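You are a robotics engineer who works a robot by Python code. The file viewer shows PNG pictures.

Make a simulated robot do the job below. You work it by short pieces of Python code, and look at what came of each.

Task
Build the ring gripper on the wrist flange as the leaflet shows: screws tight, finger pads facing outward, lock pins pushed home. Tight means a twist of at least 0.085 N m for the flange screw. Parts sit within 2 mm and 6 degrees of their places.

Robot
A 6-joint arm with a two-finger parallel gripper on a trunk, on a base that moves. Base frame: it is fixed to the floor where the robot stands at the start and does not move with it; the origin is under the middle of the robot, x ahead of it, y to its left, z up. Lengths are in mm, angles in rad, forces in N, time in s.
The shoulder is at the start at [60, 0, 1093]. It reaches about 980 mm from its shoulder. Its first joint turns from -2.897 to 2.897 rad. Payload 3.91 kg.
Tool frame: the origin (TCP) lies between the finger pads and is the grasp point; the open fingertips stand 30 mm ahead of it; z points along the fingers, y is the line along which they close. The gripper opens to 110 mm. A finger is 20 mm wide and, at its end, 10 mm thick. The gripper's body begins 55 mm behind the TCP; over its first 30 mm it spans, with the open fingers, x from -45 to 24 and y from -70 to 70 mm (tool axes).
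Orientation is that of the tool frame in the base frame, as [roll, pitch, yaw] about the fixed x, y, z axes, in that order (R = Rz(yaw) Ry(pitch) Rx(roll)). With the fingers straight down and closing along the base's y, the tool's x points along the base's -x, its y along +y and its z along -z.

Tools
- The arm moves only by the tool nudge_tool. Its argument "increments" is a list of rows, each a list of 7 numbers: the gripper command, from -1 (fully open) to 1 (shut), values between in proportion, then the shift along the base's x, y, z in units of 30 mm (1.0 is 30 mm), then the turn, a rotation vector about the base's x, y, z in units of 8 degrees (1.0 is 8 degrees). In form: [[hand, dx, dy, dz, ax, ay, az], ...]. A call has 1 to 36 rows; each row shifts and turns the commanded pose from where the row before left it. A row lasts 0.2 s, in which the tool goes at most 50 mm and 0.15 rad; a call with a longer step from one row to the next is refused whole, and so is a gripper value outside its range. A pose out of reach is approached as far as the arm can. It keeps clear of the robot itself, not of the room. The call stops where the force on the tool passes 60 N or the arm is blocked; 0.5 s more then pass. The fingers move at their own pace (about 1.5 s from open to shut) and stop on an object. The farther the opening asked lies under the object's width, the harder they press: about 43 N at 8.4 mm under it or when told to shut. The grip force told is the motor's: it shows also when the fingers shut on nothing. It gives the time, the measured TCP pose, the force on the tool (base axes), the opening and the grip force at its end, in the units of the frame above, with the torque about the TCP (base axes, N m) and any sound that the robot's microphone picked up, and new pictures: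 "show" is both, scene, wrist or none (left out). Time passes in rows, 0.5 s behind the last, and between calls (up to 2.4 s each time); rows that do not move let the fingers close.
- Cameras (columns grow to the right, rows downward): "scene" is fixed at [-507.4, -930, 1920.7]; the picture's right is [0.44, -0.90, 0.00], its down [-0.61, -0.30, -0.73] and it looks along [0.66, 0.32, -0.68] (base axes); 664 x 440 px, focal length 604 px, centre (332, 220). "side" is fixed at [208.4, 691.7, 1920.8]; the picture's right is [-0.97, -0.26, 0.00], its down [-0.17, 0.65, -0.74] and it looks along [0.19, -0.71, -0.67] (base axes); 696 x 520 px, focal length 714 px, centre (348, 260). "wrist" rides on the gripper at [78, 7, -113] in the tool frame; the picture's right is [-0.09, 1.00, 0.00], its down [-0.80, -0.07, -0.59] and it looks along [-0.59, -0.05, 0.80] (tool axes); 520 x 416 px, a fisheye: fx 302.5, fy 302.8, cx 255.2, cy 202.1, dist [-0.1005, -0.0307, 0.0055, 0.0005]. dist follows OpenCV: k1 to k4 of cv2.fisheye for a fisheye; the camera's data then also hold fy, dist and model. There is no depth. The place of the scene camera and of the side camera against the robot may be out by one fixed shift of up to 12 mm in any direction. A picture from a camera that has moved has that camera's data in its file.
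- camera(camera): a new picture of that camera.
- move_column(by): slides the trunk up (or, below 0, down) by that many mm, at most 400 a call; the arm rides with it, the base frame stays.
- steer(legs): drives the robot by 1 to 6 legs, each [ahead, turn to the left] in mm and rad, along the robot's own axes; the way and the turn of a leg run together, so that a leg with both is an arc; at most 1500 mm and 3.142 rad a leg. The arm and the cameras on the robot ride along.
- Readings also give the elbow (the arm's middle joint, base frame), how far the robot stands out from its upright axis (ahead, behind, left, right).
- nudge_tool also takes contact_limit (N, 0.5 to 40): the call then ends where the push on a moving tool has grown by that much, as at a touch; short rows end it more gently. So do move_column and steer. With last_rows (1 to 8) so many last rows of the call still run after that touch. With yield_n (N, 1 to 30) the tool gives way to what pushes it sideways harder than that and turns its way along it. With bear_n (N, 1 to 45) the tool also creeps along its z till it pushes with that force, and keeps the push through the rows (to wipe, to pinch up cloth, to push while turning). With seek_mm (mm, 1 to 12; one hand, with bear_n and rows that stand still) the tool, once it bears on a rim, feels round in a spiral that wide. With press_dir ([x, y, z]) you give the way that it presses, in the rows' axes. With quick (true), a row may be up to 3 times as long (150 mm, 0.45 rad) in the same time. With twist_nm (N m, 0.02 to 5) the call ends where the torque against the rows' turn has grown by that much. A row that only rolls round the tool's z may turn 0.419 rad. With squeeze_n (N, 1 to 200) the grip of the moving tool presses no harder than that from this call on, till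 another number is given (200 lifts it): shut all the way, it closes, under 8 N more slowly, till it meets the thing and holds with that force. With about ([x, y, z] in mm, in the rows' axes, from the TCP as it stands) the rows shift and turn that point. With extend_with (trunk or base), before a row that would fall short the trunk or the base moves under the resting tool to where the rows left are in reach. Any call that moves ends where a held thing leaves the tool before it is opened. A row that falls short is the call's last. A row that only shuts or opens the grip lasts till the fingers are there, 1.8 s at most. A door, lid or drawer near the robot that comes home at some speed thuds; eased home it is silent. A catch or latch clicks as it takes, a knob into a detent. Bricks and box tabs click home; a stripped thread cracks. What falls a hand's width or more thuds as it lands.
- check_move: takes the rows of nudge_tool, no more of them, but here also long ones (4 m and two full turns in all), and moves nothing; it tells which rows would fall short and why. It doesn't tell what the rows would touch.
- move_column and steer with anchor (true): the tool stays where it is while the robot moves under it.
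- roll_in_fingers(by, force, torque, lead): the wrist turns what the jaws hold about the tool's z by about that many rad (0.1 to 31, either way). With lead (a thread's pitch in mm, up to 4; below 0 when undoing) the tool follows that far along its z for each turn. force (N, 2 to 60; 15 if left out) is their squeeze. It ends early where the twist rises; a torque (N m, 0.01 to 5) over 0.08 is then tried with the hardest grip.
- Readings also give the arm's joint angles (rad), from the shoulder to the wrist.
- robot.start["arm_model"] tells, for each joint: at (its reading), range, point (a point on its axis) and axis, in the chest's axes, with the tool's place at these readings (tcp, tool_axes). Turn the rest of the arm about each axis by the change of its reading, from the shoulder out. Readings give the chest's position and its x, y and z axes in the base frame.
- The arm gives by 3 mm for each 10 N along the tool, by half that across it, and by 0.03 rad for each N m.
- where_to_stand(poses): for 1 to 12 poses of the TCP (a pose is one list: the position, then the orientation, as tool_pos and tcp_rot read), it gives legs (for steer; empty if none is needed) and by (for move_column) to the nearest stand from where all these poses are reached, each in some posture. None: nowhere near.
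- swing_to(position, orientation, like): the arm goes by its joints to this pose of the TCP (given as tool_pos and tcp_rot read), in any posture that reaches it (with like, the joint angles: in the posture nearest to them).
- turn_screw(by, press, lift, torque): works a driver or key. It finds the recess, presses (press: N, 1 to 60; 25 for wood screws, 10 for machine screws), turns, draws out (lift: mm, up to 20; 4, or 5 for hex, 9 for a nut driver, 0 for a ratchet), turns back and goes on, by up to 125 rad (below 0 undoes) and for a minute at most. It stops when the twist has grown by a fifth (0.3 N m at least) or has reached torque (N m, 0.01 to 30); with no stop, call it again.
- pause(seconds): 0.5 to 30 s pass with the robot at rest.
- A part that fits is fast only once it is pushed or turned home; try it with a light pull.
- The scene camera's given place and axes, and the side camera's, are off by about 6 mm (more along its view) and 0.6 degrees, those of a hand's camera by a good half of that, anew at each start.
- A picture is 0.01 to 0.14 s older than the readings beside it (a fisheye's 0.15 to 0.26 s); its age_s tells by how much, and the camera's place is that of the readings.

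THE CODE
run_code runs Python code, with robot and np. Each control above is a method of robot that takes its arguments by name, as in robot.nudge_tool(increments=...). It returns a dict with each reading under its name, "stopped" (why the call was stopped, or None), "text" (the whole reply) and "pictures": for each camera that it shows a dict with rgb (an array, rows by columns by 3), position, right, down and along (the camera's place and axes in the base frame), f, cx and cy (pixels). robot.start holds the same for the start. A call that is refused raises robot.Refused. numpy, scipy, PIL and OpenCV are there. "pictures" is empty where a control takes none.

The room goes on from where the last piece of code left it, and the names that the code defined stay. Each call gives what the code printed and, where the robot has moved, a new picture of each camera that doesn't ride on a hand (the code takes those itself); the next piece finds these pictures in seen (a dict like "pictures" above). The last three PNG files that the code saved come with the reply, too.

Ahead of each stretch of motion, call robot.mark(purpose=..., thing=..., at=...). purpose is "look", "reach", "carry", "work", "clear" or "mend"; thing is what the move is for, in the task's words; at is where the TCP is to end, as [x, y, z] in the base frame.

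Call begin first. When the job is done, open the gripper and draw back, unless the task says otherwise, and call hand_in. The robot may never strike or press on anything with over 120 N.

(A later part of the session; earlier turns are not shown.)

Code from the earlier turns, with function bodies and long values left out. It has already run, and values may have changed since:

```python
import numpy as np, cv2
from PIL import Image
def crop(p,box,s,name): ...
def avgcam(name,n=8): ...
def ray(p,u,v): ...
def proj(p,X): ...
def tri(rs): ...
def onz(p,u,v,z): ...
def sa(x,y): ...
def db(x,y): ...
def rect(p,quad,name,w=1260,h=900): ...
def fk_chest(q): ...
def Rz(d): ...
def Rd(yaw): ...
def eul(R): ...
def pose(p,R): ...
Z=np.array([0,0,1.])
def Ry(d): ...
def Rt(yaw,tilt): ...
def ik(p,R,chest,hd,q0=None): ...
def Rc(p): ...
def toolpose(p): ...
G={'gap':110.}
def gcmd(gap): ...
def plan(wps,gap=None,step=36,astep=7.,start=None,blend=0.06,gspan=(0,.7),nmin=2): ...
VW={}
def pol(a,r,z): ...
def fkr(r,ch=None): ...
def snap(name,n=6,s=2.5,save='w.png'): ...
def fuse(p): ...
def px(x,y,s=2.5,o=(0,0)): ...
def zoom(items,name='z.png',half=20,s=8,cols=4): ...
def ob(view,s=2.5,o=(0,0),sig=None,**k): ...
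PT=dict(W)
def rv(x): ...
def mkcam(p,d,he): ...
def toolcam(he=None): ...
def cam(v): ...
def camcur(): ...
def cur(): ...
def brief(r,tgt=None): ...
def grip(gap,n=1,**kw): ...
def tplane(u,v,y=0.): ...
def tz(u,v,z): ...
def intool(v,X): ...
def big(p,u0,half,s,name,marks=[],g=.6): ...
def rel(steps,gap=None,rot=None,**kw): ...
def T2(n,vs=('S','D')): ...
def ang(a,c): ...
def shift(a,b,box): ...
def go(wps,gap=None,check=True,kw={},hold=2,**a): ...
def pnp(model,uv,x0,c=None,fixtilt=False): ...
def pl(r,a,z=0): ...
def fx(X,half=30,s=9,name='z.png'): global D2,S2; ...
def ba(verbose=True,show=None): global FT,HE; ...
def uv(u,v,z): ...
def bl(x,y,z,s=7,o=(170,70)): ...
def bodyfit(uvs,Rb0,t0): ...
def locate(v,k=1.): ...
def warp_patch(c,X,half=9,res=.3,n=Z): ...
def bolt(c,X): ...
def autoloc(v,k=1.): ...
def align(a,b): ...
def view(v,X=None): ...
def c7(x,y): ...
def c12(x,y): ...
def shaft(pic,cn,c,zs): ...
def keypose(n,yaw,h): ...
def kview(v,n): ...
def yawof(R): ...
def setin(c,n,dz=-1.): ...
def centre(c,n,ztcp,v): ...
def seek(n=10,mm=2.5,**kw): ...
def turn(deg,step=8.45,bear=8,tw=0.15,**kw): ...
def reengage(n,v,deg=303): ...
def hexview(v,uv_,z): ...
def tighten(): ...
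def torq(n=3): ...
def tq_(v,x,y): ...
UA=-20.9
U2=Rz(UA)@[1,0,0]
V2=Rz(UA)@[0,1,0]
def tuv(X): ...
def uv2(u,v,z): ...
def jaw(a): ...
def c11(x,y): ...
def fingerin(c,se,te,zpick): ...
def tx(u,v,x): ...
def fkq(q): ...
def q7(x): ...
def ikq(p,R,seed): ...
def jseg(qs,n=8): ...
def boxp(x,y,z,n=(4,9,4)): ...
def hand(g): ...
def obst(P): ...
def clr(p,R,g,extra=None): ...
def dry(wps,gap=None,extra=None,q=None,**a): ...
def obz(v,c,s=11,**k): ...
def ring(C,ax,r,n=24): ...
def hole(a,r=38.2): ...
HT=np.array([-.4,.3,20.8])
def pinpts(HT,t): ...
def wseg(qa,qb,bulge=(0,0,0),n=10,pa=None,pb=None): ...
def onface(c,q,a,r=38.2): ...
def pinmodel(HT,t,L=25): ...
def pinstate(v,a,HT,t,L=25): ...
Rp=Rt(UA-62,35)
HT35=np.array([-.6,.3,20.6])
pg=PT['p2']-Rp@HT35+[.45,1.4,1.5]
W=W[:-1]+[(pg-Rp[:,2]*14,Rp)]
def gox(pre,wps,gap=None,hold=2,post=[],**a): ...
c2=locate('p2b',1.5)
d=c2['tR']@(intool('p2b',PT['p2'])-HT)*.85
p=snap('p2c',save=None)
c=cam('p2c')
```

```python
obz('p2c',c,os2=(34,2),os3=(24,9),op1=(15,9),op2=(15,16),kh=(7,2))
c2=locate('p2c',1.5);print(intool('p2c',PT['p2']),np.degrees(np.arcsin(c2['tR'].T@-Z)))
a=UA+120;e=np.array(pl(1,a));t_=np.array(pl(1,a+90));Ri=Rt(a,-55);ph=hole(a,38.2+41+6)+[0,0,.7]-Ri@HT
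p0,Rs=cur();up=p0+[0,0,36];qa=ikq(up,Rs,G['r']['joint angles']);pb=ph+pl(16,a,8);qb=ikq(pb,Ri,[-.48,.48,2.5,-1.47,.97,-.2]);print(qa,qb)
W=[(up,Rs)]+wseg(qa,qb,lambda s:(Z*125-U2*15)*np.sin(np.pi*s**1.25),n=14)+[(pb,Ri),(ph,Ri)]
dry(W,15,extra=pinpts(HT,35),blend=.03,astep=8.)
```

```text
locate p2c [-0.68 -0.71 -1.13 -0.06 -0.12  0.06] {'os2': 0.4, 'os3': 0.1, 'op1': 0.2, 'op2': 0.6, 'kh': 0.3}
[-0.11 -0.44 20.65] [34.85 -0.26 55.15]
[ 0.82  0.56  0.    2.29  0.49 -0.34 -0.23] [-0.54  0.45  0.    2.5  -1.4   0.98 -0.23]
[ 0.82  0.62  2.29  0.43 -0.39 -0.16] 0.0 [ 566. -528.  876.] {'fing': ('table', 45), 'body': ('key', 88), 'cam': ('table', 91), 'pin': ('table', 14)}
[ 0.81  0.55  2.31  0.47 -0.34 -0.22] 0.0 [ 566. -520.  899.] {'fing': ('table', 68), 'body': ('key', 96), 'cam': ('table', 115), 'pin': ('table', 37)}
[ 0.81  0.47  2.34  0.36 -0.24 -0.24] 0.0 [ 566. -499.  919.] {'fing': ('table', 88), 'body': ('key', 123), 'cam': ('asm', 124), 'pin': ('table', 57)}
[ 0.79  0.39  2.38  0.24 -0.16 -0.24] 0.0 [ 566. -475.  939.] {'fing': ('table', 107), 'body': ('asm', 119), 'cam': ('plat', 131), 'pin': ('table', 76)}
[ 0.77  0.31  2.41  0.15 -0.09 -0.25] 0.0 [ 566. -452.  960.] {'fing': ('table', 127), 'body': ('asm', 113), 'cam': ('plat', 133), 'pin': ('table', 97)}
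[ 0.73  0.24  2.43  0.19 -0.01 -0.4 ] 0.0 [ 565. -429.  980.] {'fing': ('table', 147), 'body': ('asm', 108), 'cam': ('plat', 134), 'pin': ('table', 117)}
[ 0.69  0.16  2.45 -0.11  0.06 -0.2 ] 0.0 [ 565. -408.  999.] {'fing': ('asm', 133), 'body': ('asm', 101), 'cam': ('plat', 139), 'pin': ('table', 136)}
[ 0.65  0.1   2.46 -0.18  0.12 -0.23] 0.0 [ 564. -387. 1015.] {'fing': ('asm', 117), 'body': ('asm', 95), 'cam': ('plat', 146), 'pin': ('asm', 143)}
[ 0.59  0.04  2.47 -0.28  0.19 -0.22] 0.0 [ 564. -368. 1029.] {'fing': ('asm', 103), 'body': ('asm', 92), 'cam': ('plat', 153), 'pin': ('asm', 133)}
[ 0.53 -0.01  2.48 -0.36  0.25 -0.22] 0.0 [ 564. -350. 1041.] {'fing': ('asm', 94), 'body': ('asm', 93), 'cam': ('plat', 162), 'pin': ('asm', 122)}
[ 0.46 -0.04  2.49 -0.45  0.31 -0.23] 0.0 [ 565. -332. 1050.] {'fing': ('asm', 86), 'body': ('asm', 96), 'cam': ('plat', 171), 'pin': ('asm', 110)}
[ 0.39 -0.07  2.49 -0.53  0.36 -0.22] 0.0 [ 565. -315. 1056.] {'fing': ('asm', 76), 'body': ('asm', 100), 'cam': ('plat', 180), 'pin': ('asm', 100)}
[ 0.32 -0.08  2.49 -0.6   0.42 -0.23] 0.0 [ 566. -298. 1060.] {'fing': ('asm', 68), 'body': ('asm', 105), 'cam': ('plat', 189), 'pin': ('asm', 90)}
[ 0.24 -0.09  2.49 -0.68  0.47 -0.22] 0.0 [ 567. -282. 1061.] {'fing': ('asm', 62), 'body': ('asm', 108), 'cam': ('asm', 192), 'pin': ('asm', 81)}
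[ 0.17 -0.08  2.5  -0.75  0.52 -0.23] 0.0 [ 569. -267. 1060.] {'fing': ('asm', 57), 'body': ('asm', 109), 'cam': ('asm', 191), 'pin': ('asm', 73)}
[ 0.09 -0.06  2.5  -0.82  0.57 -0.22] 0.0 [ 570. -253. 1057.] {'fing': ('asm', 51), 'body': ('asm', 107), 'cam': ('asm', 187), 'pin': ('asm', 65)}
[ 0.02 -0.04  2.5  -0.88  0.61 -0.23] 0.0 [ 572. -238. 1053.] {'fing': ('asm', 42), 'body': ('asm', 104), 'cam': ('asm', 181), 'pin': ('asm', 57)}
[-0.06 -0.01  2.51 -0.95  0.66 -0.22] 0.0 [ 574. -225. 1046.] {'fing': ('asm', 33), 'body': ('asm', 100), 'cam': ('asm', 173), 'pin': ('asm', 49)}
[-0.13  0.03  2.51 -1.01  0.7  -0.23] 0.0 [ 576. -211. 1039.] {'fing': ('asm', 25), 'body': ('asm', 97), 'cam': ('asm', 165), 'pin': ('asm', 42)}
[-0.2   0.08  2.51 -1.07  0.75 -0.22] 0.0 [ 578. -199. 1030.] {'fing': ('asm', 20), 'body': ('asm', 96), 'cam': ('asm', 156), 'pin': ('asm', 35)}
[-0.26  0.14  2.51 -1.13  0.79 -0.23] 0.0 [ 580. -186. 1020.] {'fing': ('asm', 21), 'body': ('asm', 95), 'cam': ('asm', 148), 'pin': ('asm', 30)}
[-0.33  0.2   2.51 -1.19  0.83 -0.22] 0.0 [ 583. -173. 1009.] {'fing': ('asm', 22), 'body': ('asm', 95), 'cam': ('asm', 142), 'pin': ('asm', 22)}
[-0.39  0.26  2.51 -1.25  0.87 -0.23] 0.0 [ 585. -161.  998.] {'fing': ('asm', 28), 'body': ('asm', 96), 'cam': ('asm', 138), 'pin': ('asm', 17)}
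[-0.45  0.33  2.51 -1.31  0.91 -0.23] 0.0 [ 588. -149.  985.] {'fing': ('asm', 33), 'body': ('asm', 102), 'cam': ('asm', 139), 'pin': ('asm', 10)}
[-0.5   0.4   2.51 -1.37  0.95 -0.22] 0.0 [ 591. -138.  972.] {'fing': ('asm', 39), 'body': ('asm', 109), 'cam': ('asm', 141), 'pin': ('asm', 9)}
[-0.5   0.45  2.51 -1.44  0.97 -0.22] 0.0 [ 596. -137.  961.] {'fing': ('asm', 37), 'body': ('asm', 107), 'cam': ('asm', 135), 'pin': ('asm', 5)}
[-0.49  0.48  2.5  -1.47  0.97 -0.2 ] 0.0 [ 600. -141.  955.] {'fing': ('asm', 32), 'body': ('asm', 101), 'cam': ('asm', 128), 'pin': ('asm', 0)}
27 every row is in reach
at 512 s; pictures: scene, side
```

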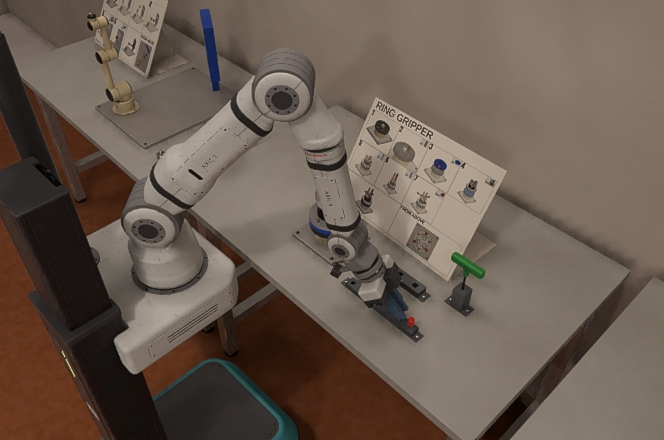

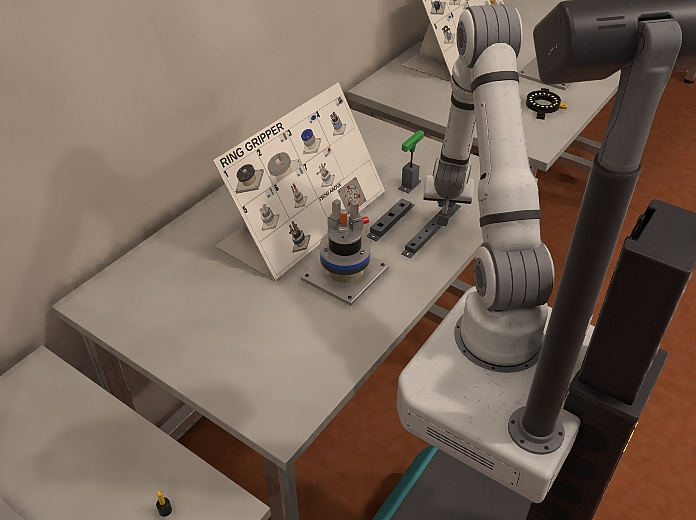

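```python
pb=ph+pl(24,a,8);qb=ikq(pb,Ri,[-.48,.48,2.5,-1.47,.97,-.2])
BG=lambda s:(Z*115-U2*15)*np.sin(np.pi*s**1.25)+V2*14*np.sin(np.pi*s**3)
W=[(up,Rs)]+wseg(qa,qb,BG,n=14)+[(pb,Ri),(ph,Ri)]
print([min(v[1] for v in clr(w[0],w[1],15,pinpts(HT,35)).values()) for w in W]);print(max(ikq(w[0],w[1],qb)[3] for w in W[7:]))
robot.mark(purpose='carry',thing='lock pin',at=(hole(a,54.2)-Ri@HT).tolist())
r=gox([[0,0,5],[0,0,9],[0,0,11]],W,blend=.03,astep=8.)
c=pinstate('p2d',a,HT,35);crop(VW['p2d'],(0,0,520,416),2.5,'w.png');print('hole px',(proj(c,hole(a))[0]+.5-[215,85])*11)
```

```text
[36, 54, 76, 100, 100, 88, 85, 76, 61, 52, 36, 28, 31, 20, 24, 0]
2.5130429042873255
t 519.0 pos [ 512.2  -344.38  956.85] (cam [ 0.6  -0.76  0.48] fk [ 0.8  -0.02  0.08] ) F [0.6, 0.5, 0.2] T [0.0, -0.01, -0.04] gap 13.3 43.3 stop None
   err [2.04 1.55 1.39] [-0.06 -0.07 -0.12] q [-0.489, 0.473, 0.0, 2.492, -1.459, 0.969, -0.213] chest [115.0, -205.4, 1093.1]
    {'mean force': [-0.09, -0.18, 0.02]}
locate p2d [ 0.43  0.17 -0.29  0.06 -0.08 -0.03] {'b2': 0.3, 'b4': 0.2}
tip-hole out 7.31 side -2.60 up 1.83 pitch 0.03 yaw 0.15
hole px [498.11 210.54]
at 519 s; pictures: scene, side, a.png, w.png
```

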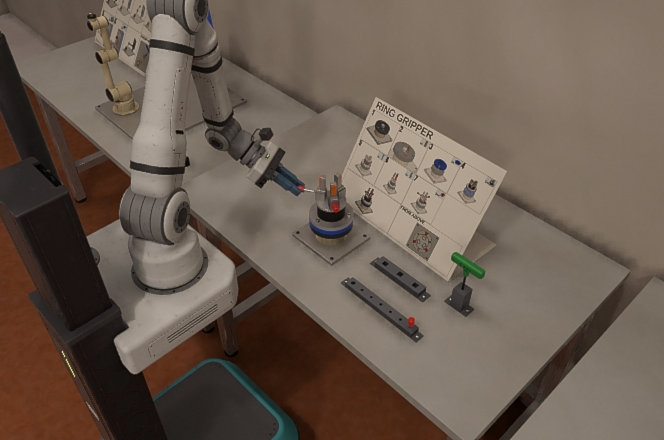

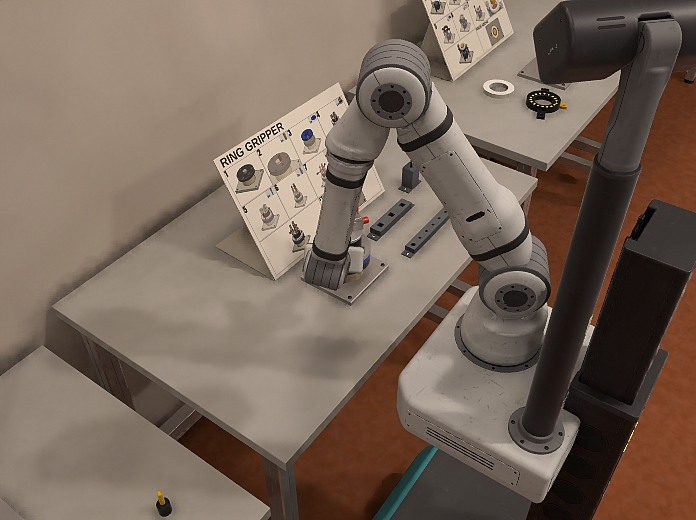

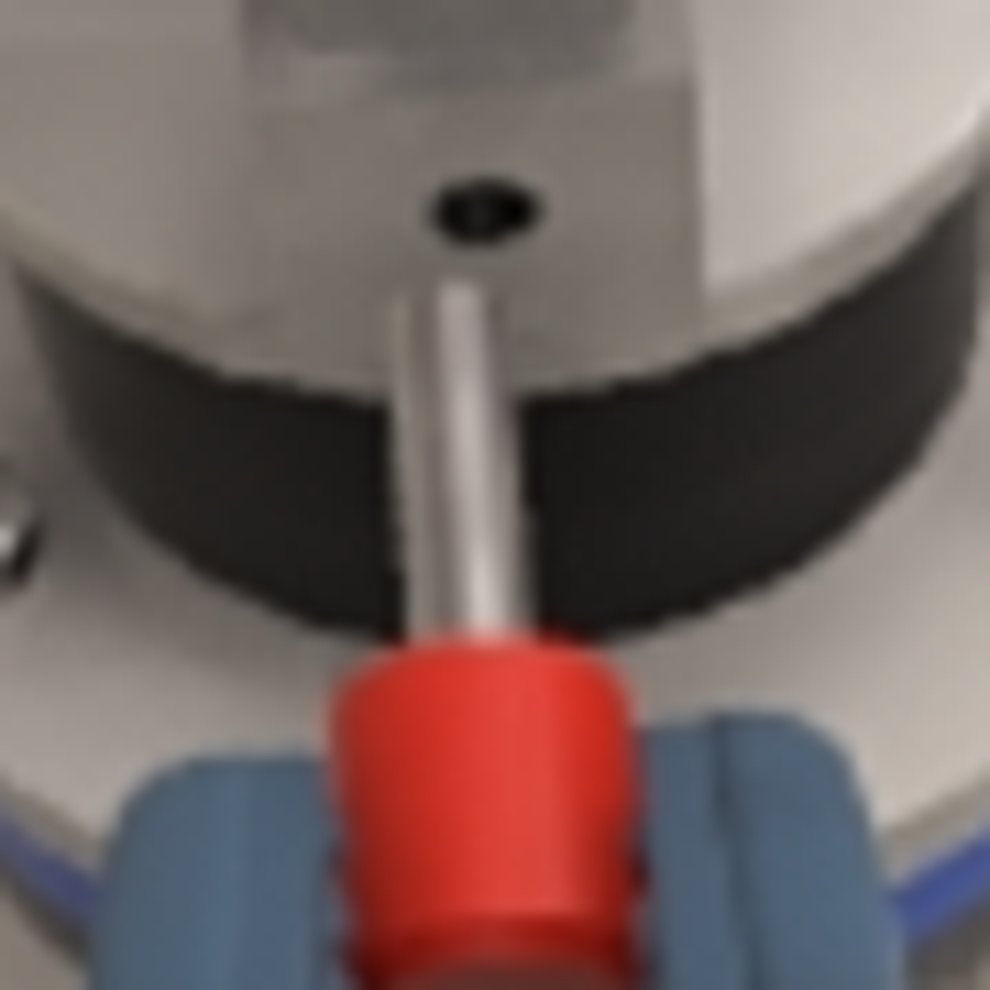

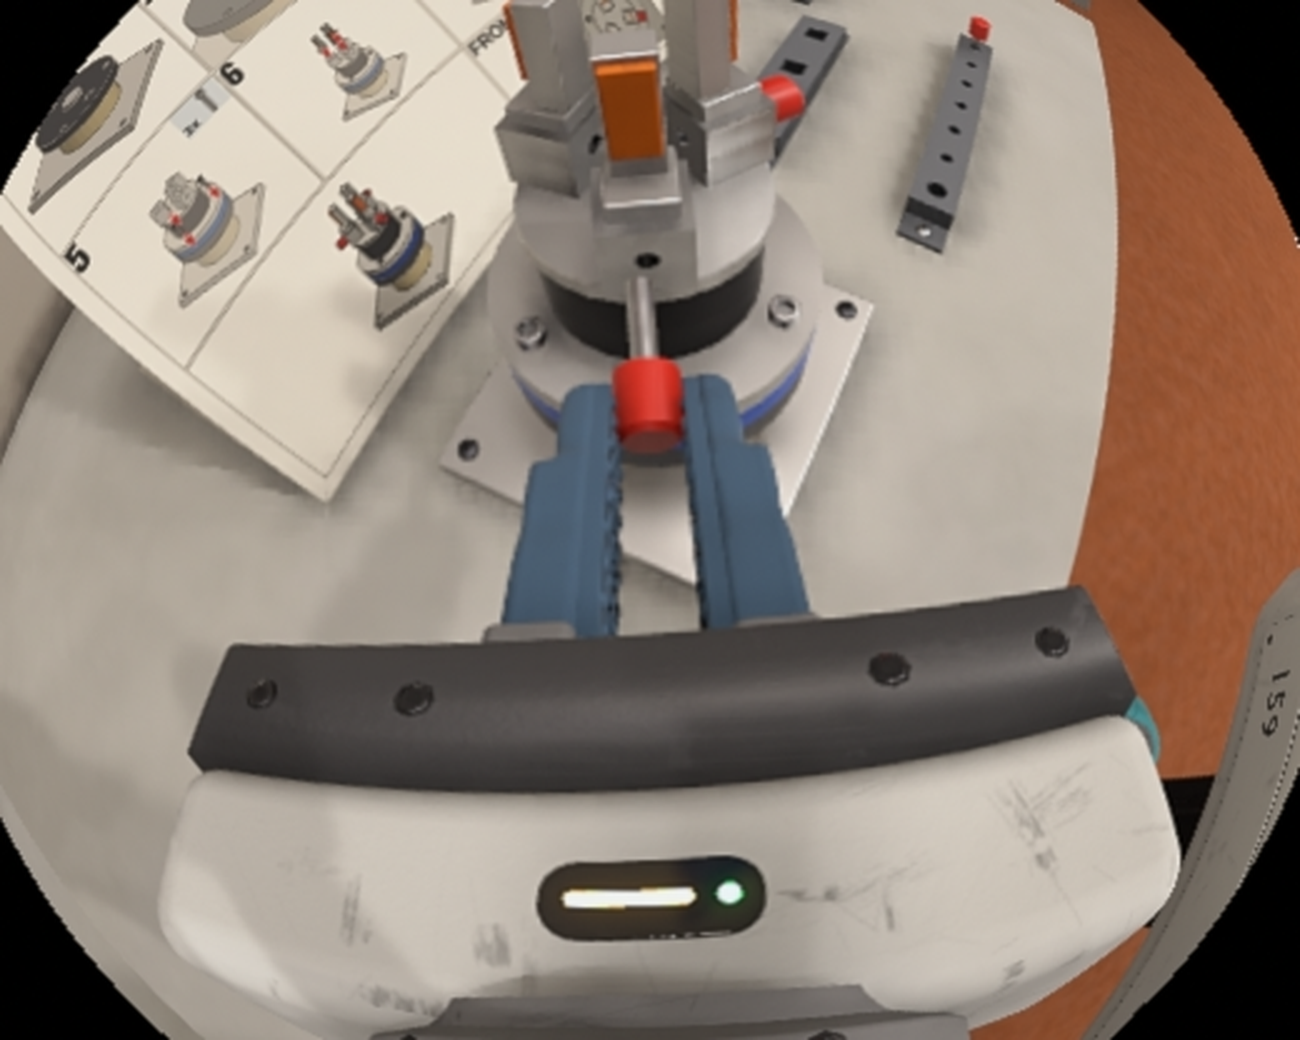

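```python
robot.mark(purpose='work',thing='lock pin',at=(hole(a,54.2)-Ri@HT).tolist())
r=rel([-2*e+[0,0,-1.0]+2.0*t_,-2*e,-1.5*e,-1.5*e]+[-1.5*e]*3+[-3*e]*8,contact_limit=6)
c=pinstate('p2e',a,HT,35)
```

```text
t 520.9 pos [ 509.53 -352.21  954.88] (cam [ 0.58 -0.3  -0.06] fk [ 0.05 -0.1   0.14] ) F [0.0, 0.3, -0.4] T [-0.02, -0.02, 0.01] gap 12.9 42.9 stop stopped in row 7: the force on the tool changed by as much as was asked; the commanded pose now lies on the row's line, as far along as the tool got
    {'stopped in row 7': "the force on the tool changed by as much as was asked; the commanded pose now lies on the row's line, as far along as the tool got"}
locate p2e [-0.36  0.09 -0.26  0.03  0.03 -0.04] {'b2': 0.1, 'b4': 0.1}
tip-hole out 0.04 side 2.08 up -0.08 pitch 0.05 yaw 0.13
at 521 s; pictures: scene, side, a.png
```

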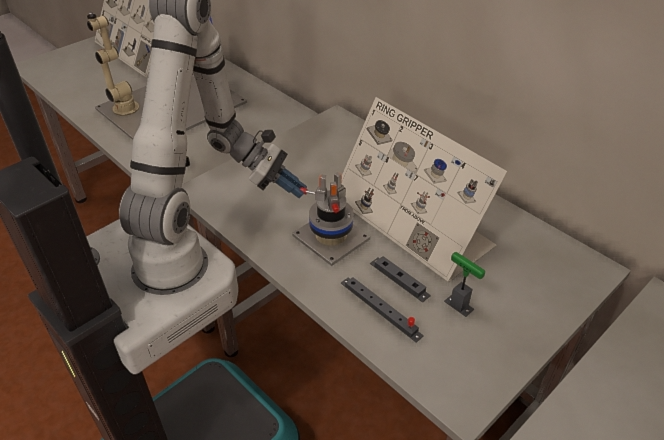

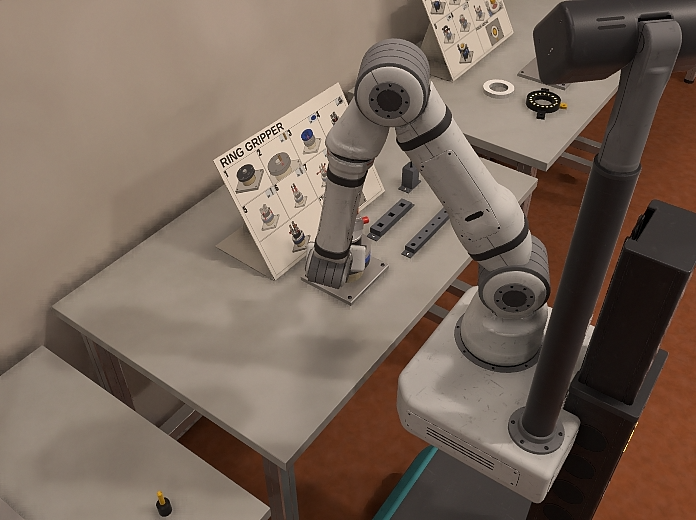

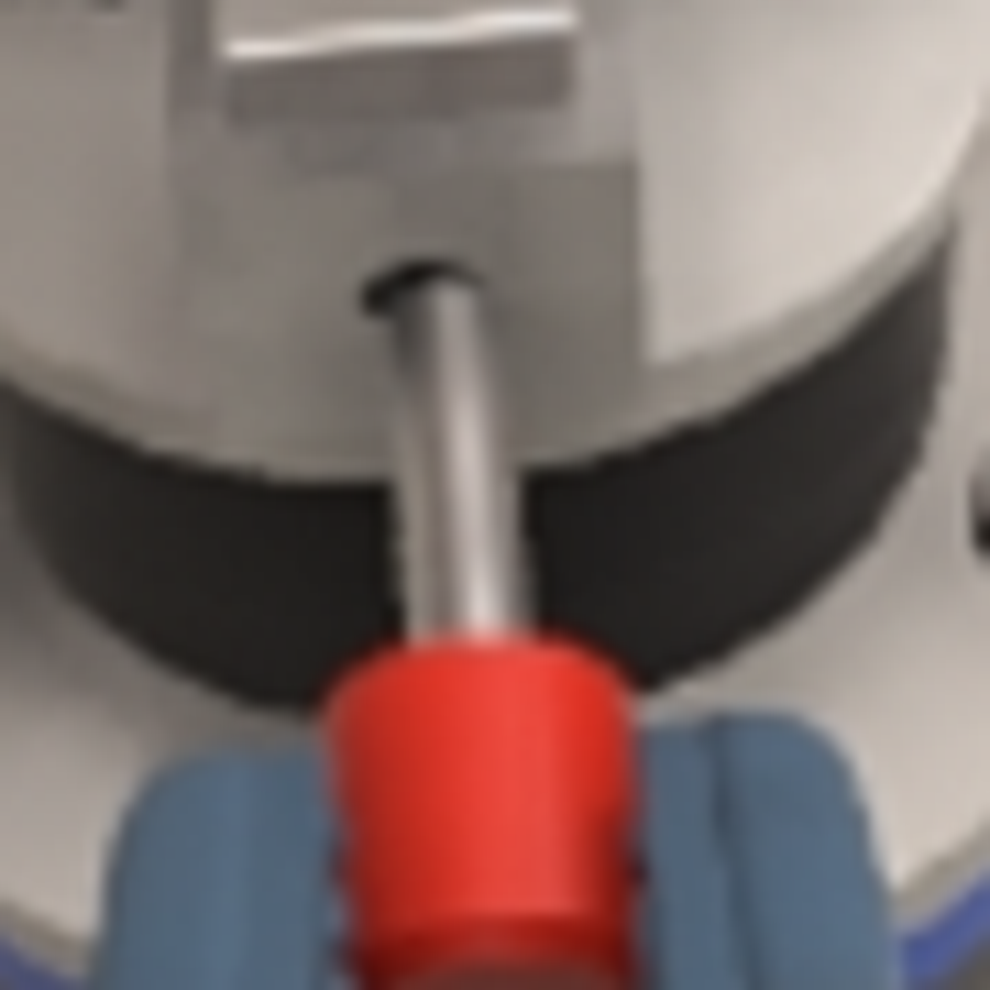

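```python
r=rel([np.array([0,0,.8])-.9*t_+.2*e,np.array([0,0,.4])-.45*t_,-.5*e,-1*e,-1.5*e]+[-3*e]*9,contact_limit=9)
c=pinstate('p2f',a,HT,35)
```

```text
t 524.4 pos [ 514.71 -377.37  956.49] (cam [-0.53 -0.36  0.32] fk [0.53 0.09 0.67] ) F [-0.9, 2.1, -6.8] T [0.27, 0.07, -0.05] gap 12.9 43.0 stop stopped in row 14: the force on the tool changed by as much as was asked; the commanded pose now lies on the row's line, as far along as the tool got
    {'stopped in row 14': "the force on the tool changed by as much as was asked; the commanded pose now lies on the row's line, as far along as the tool got"}
locate p2f [-0.09  0.2  -0.35  0.04  0.01  0.01] {'b2': 0.1, 'b4': 0.2}
tip-hole out -25.42 side 0.65 up 0.80 pitch -0.58 yaw 0.11
at 524 s; pictures: scene, side, a.png
```

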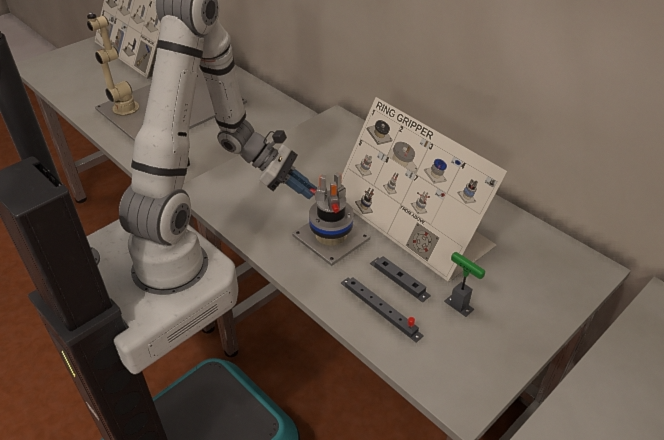

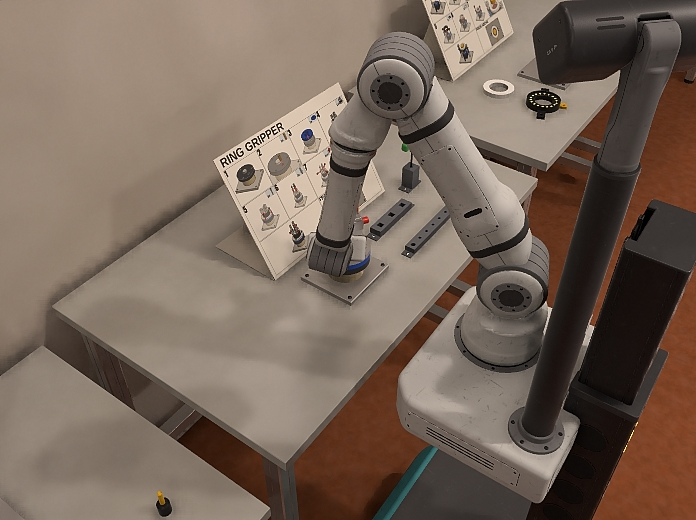

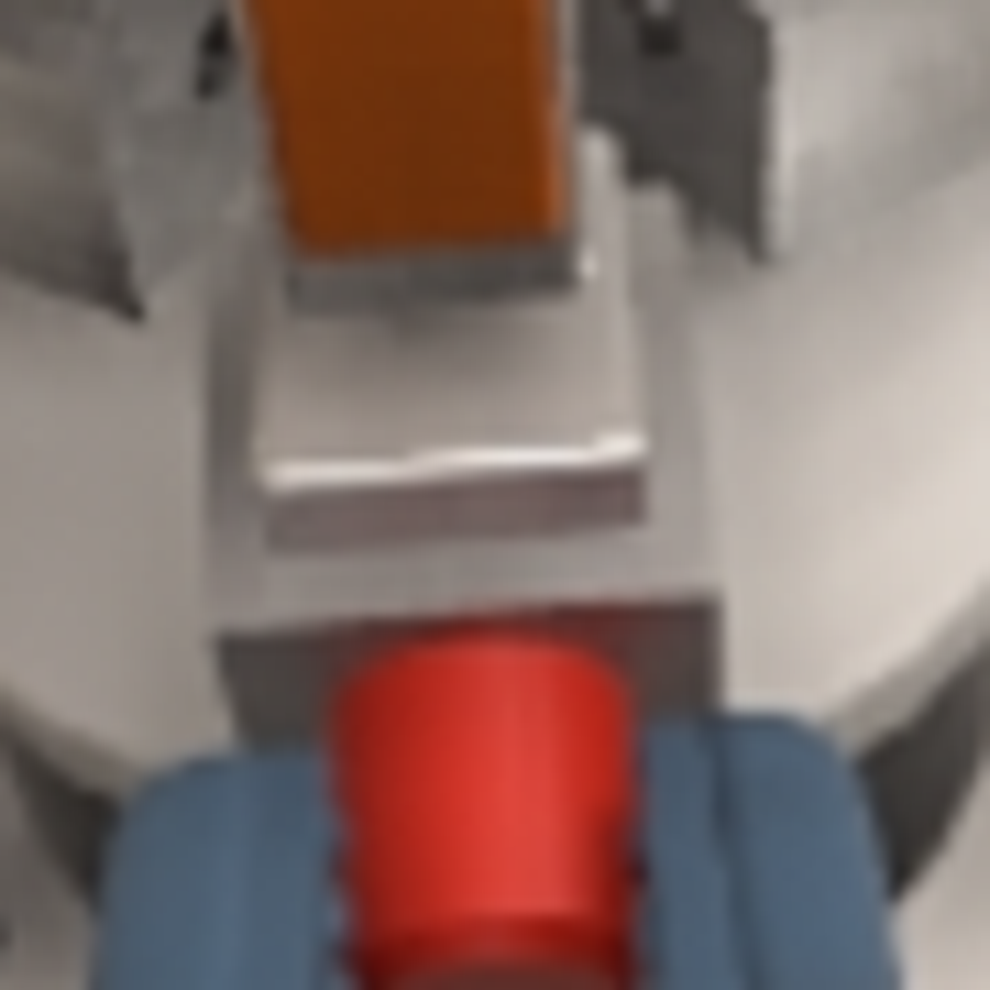

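```python
r=rel([-3*e+[0,0,-1.3],-4*e,-4*e,-2*e,[0,0,0],5*e,5*e,4.3*e]+[[0,0,0]]*2)
c=pinstate('p2g',a,HT,35)
```

```text
t 526.4 pos [ 514.95 -376.58  955.66] (cam [ 0.3   0.15 -0.32] fk [-0.06 -0.32  0.89] ) F [2.2, -1.0, 0.1] T [0.05, -0.01, 0.07] gap 13.4 42.9 stop None
    {'mean force': [2.21, -0.68, -0.49]}
locate p2g [-0.37 -0.4  -0.12 -0.03  0.04 -0.02] {'b2': 0.1, 'b4': 0.2}
tip-hole out -25.34 side 0.47 up 0.72 pitch -0.06 yaw -0.07
at 526 s; pictures: scene, side, a.png
```

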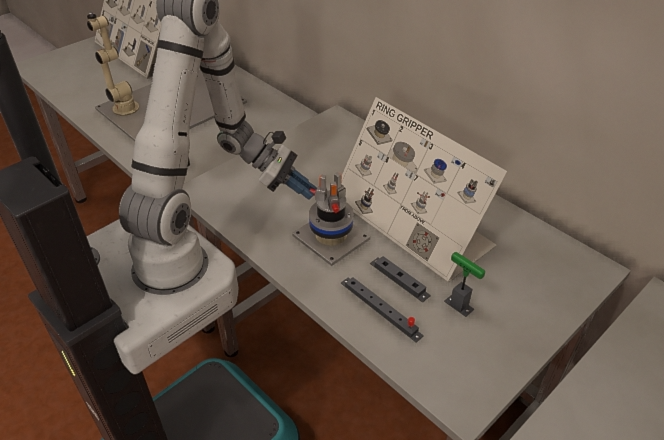

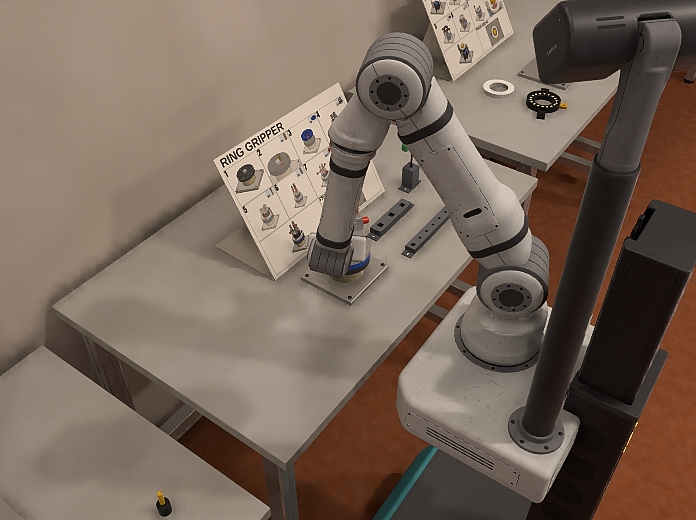

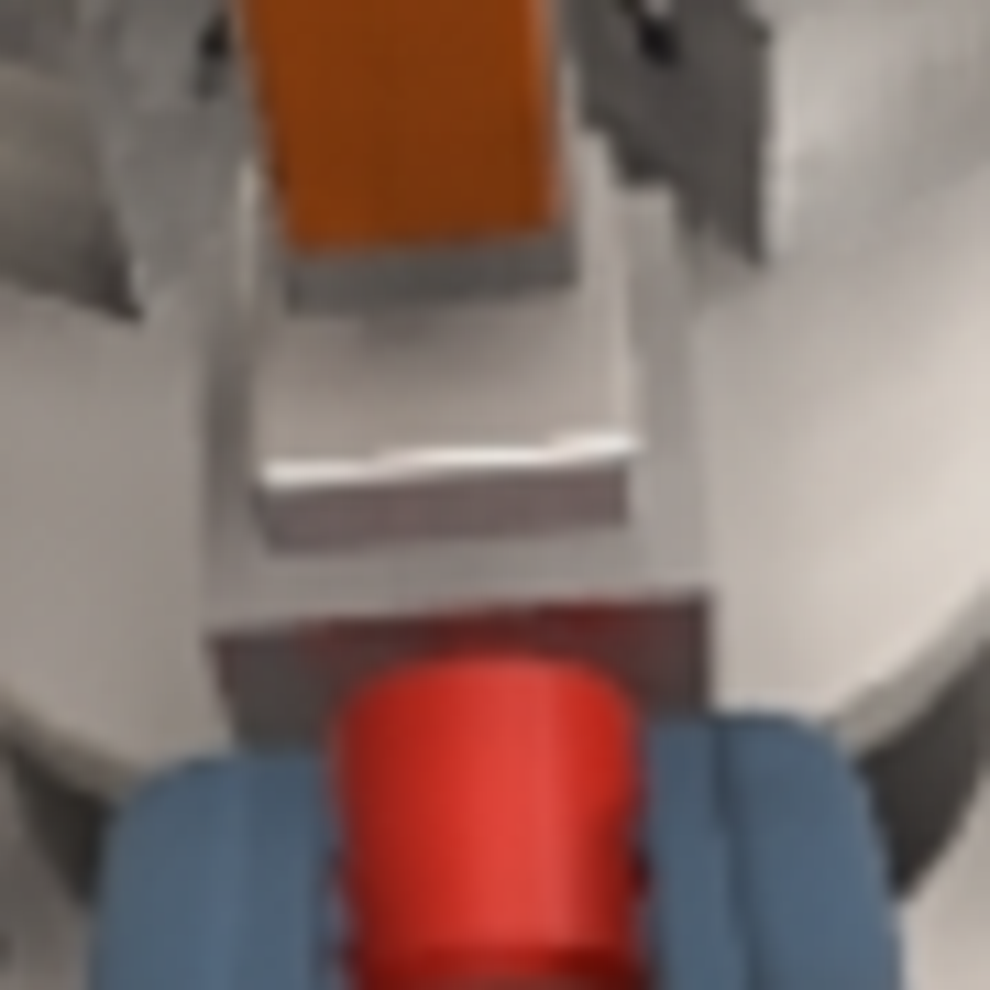

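```python
r=rel([-2*e-.6*t_,-2*e,[0,0,0],2.0*e,[0,0,0]])
p0,Rs=cur();back=p0+24*e+[0,0,10]
robot.mark(purpose='clear',thing='lock pin',at=back.tolist());r=grip(27)
c=pinstate('p2h',a,HT,35);crop(VW['p2h'],(190,0,350,160),7,'w.png')
```

```text
t 527.5 pos [ 514.94 -378.02  955.51] (cam [ 0.08  0.07 -0.62] fk [-0.04 -0.19  1.22] ) F [-1.1, 2.4, -2.1] T [0.18, 0.05, -0.03] gap 13.4 42.7 stop None
t 528.5 pos [ 515.84 -379.55  955.65] (cam [ 0.17  0.55 -0.24] fk [0.17 0.41 0.5 ] ) F [-0.3, 0.1, 0.5] T [0.0, -0.01, 0.01] gap 27.5 0.1 stop None
    {'mean force': [-0.68, 1.65, -0.36]}
locate p2h [-0.19 -0.54  0.05 -0.05  0.02 -0.03] {'b2': 0.0, 'b4': 0.2}
tip-hole out -28.59 side 0.13 up 0.93 pitch -0.02 yaw 0.17
at 529 s; pictures: scene, side, a.png, w.png
```

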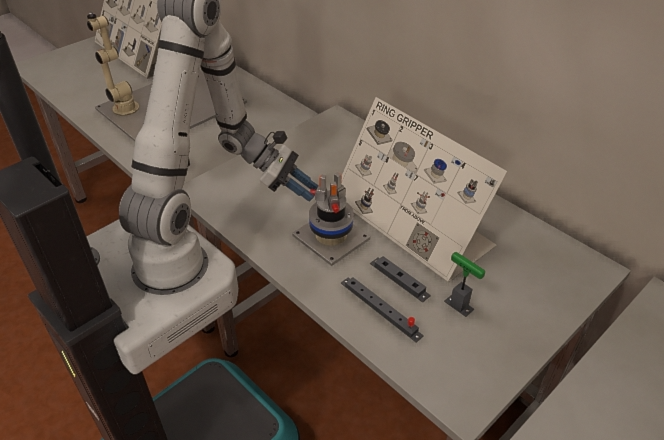

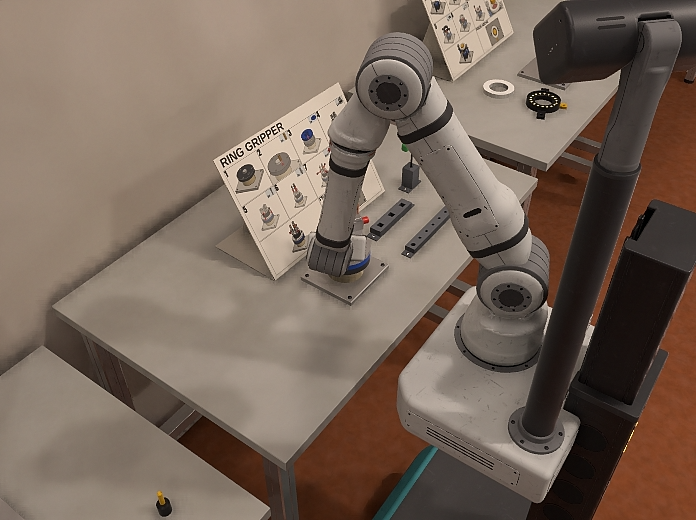

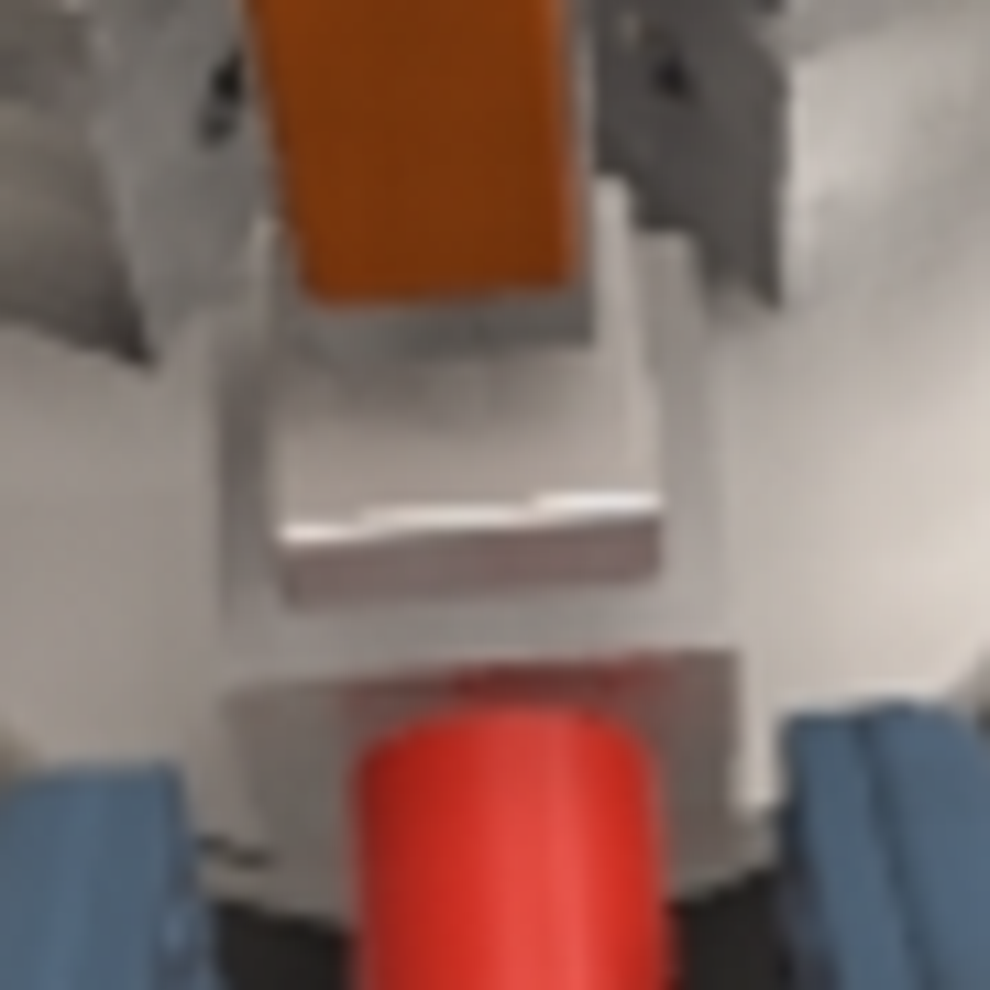

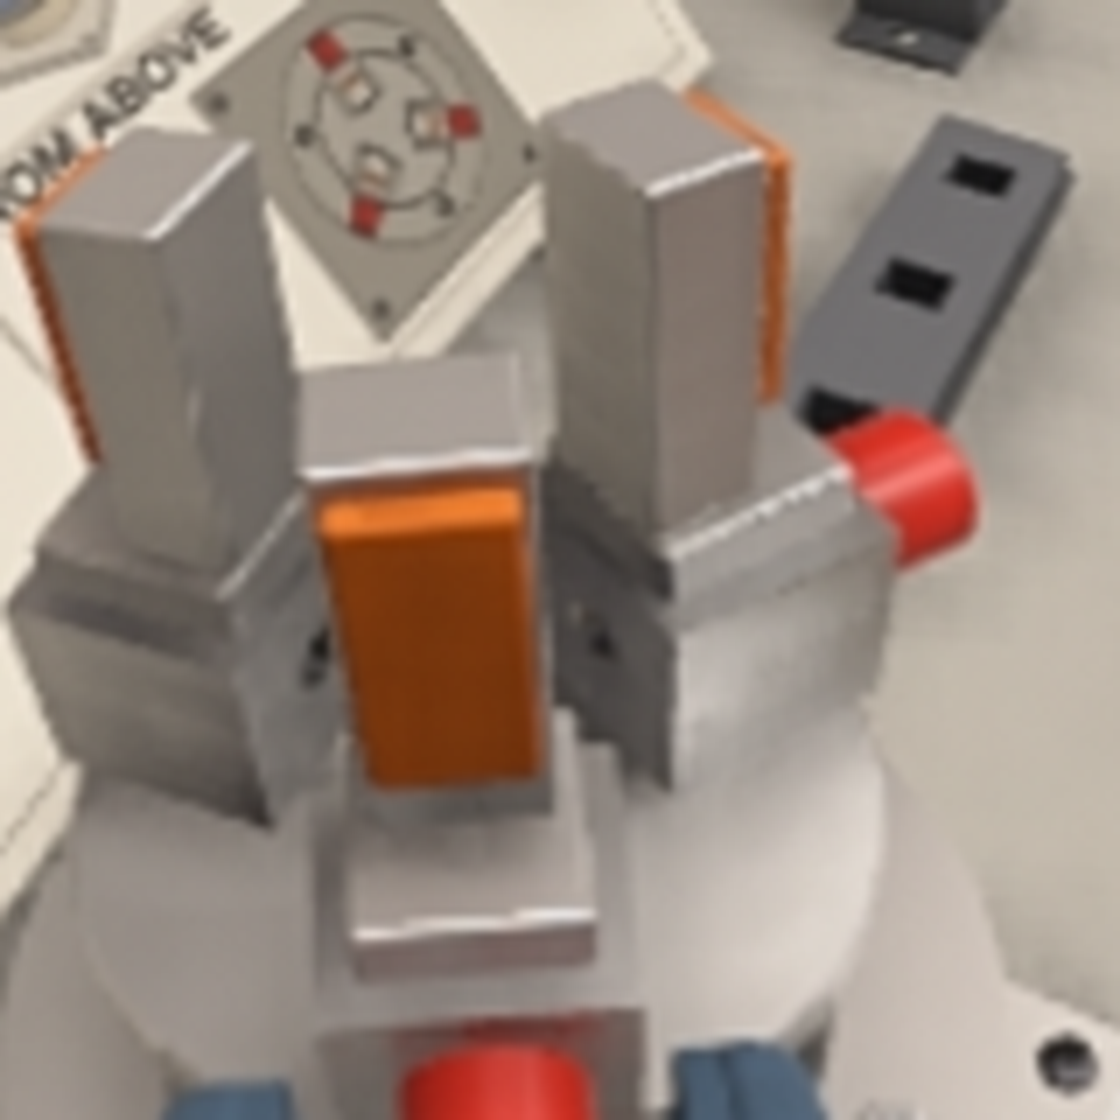

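```python
S2=avgcam('scene',10);cs=cam('S');p0,Rs=c['tp'],c['tR']
f=big(S2,proj(cs,p0+Rs@[20,0,-140])[0],50,11,'z.png',[],g=.7)
im=np.array(Image.open('z.png'));u0=proj(cs,p0+Rs@[20,0,-140])[0]
def drawbox(im,x,y,z,col):
    P=boxp(x,y,z,(2,2,2));Q=((proj(cs,p0+P@Rs.T)-u0+50)*11).round().astype(int)
    for i in range(8):
        for j in range(i):
            if (P[i]!=P[j]).sum()==1: cv2.line(im,tuple(map(int,Q[i])),tuple(map(int,Q[j])),col,1)
drawbox(im,(55,110),(-45,55),(-140,-95),(0,255,0));drawbox(im,(-45,24),(-70,70),(-85,-55),(255,0,0));drawbox(im,(-45,45),(-.1,.1),(-300,-120),(0,128,255))
Image.fromarray(im).save('z.png');print(Rs.T@cs['along'])
```

```text
[-0.68 -0.7   0.22]
at 529 s; pictures: z.png
```

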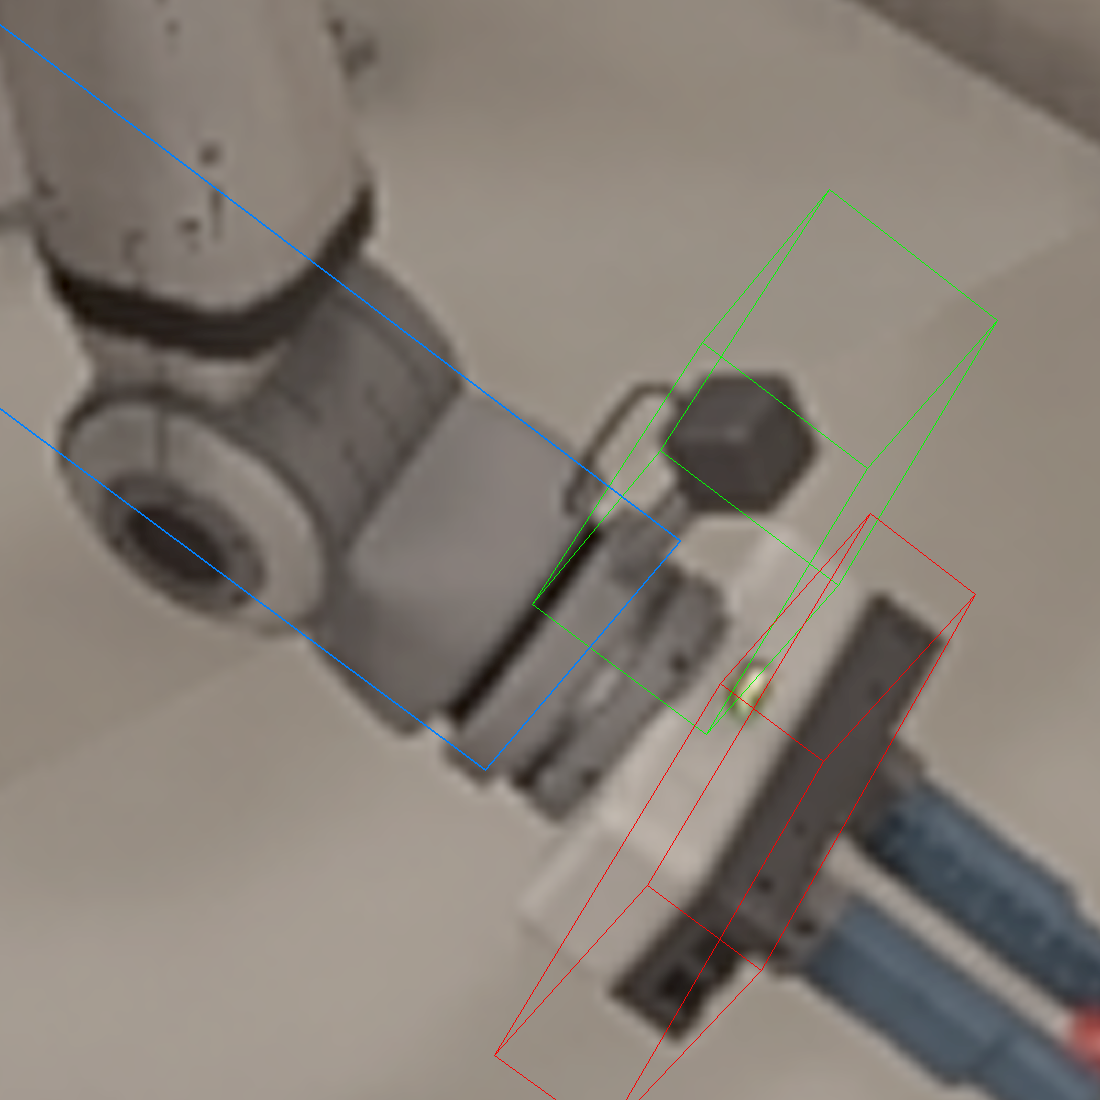

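```python
def hand(g): return {'fing':np.vstack([boxp((-10,10),(s*g/2,s*(g/2+10)),(0,30),(3,2,4)) for s in(-1,1)]+[boxp((-11,11),(s*g/2,s*(g/2+22)),(-55,0),(3,2,5)) for s in(-1,1)]),'body':np.vstack([boxp((-45,24),(-70,70),(-100,-55)),boxp((-40,40),(-50,50),(-255,-100),(3,3,8))]),'cam':boxp((65,103),(-12,22),(-138,-100))}
HT55=np.array([.4,.3,20.2]);Rp=Rt(UA-55,55);pg=PT['p3']-Rp@HT55+[.7,1.,1.5];pre=pg-Rp[:,2]*24
p0,Rs=cur();back=p0+30*e+[0,0,12]
qa=ikq(back,Rs,G['r']['joint angles']);pb=pre-Rp[:,2]*14+[0,0,6];qb=ikq(pb,Rp,[.85,.81,2.34,.22,-.97,0]);print(qa,qb)
W=[(back,Rs)]+wseg(qa,qb,lambda s:(Z*120-U2*30)*np.sin(np.pi*(1-s)**1.3)+V2*30*np.sin(np.pi*(1-s)**3),n=14)+[(pb,Rp),(pre,Rp)]
dry(W,27,blend=.03,astep=8.)
```

```text
[-0.47  0.44  0.    2.5  -1.45  0.97 -0.25] [ 0.89  0.7   0.    2.45  0.09 -0.97  0.  ]
[-0.41  0.46  2.5  -1.53  0.95 -0.22] 0.0 [ 611. -161.  961.] {'fing': ('asm', 10), 'body': ('asm', 79), 'cam': ('asm', 117)}
[-0.45  0.41  2.51 -1.46  0.95 -0.24] 0.0 [ 602. -150.  971.] {'fing': ('asm', 23), 'body': ('asm', 94), 'cam': ('asm', 133)}
[-0.43  0.32  2.52 -1.39  0.88 -0.23] 0.0 [ 595. -151.  985.] {'fing': ('asm', 29), 'body': ('asm', 98), 'cam': ('asm', 141)}
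[-0.39  0.24  2.54 -1.34  0.82 -0.22] 0.0 [ 589. -156.  997.] {'fing': ('asm', 30), 'body': ('asm', 100), 'cam': ('asm', 147)}
[-0.34  0.16  2.55 -1.29  0.76 -0.21] 0.0 [ 584. -164. 1009.] {'fing': ('asm', 25), 'body': ('asm', 102), 'cam': ('asm', 153)}
[-0.28  0.09  2.57 -1.24  0.7  -0.21] 0.7 [ 578. -172. 1019.] {'fing': ('asm', 25), 'body': ('asm', 107), 'cam': ('asm', 161)}
[-0.22  0.03  2.57 -1.16  0.65 -0.23] 4.0 [ 574. -182. 1028.] {'fing': ('asm', 28), 'body': ('asm', 110), 'cam': ('asm', 168)}
[-0.15 -0.02  2.57 -1.08  0.59 -0.25] 7.1 [ 569. -194. 1037.] {'fing': ('asm', 31), 'body': ('asm', 113), 'cam': ('asm', 176)}
[-0.08 -0.06  2.57 -1.01  0.54 -0.27] 9.9 [ 565. -206. 1043.] {'fing': ('asm', 35), 'body': ('asm', 116), 'cam': ('asm', 184)}
[ 0.   -0.1   2.57 -0.92  0.49 -0.3 ] 12.4 [ 561. -220. 1049.] {'fing': ('asm', 42), 'body': ('asm', 118), 'cam': ('asm', 192)}
[ 0.09 -0.13  2.57 -0.84  0.44 -0.33] 14.6 [ 558. -234. 1052.] {'fing': ('asm', 49), 'body': ('asm', 121), 'cam': ('asm', 199)}
[ 0.17 -0.14  2.57 -0.75  0.39 -0.35] 16.5 [ 554. -249. 1055.] {'fing': ('asm', 57), 'body': ('asm', 122), 'cam': ('asm', 206)}
[ 0.26 -0.15  2.57 -0.64  0.33 -0.4 ] 18.0 [ 552. -265. 1055.] {'fing': ('asm', 64), 'body': ('asm', 122), 'cam': ('plat', 196)}
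[ 0.35 -0.14  2.57 -0.52  0.27 -0.45] 19.3 [ 549. -282. 1054.] {'fing': ('asm', 69), 'body': ('asm', 120), 'cam': ('plat', 183)}
[ 0.43 -0.13  2.57 -0.37  0.22 -0.54] 20.2 [ 547. -299. 1050.] {'fing': ('asm', 74), 'body': ('asm', 117), 'cam': ('plat', 170)}
[ 0.51 -0.1   2.57 -0.16  0.16 -0.68] 20.7 [ 545. -317. 1044.] {'fing': ('asm', 82), 'body': ('asm', 110), 'cam': ('plat', 156)}
[ 0.59 -0.06  2.57  0.25  0.1  -1.02] 20.7 [ 544. -335. 1037.] {'fing': ('asm', 92), 'body': ('asm', 104), 'cam': ('plat', 142)}
[ 0.66 -0.01  2.57  1.21  0.07 -1.9 ] 20.2 [ 544. -354. 1026.] {'fing': ('asm', 102), 'body': ('asm', 100), 'cam': ('plat', 128)}
[ 0.72  0.06  2.57  2.09  0.12 -2.7 ] 19.1 [ 543. -374. 1013.] {'fing': ('asm', 112), 'body': ('asm', 98), 'cam': ('plat', 114)}
[ 0.77  0.13  2.57  2.46  0.21 -2.99] 16.9 [ 543. -394.  998.] {'fing': ('asm', 124), 'body': ('asm', 102), 'cam': ('plat', 102)}
[ 0.84  0.21  2.57  2.55  0.33 -3.  ] 14.5 [ 544. -415.  981.] {'fing': ('asm', 139), 'body': ('asm', 111), 'cam': ('plat', 95)}
[ 0.89  0.3   2.57  2.64  0.46 -3.  ] 15.2 [ 544. -438.  961.] {'fing': ('table', 129), 'body': ('asm', 126), 'cam': ('plat', 87)}
[ 0.92  0.4   2.54  2.75  0.57 -3.  ] 18.3 [ 545. -462.  939.] {'fing': ('table', 109), 'body': ('asm', 133), 'cam': ('plat', 87)}
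[ 0.95  0.51  2.51  2.86  0.7  -3.  ] 21.2 [ 545. -487.  917.] {'fing': ('table', 89), 'body': ('plat', 127), 'cam': ('plat', 98)}
[ 1.    0.62  2.47  2.86  0.84 -3.  ] 29.8 [ 545. -513.  897.] {'fing': ('table', 70), 'body': ('plat', 109), 'cam': ('table', 77)}
[ 1.03  0.71  2.43  2.86  0.93 -3.  ] 39.1 [ 548. -531.  881.] {'fing': ('table', 55), 'body': ('table', 92), 'cam': ('table', 54)}
[ 1.04  0.74  2.4   2.86  0.93 -3.  ] 38.4 [ 551. -540.  872.] {'fing': ('table', 46), 'body': ('table', 83), 'cam': ('table', 44)}
27 would fall short: row 6, 7, 8, 9, 10, 11, 12, 13, 15, 16, 17, 19 (row 6: joint 3 at its end (1 is at the shoulder); short by 6.0 mm and 0.052 rad; another posture of the arm reaches the last pose; with extend_with the robot looks for a place from which the rows are in reach)
at 529 s; pictures: scene, side
```

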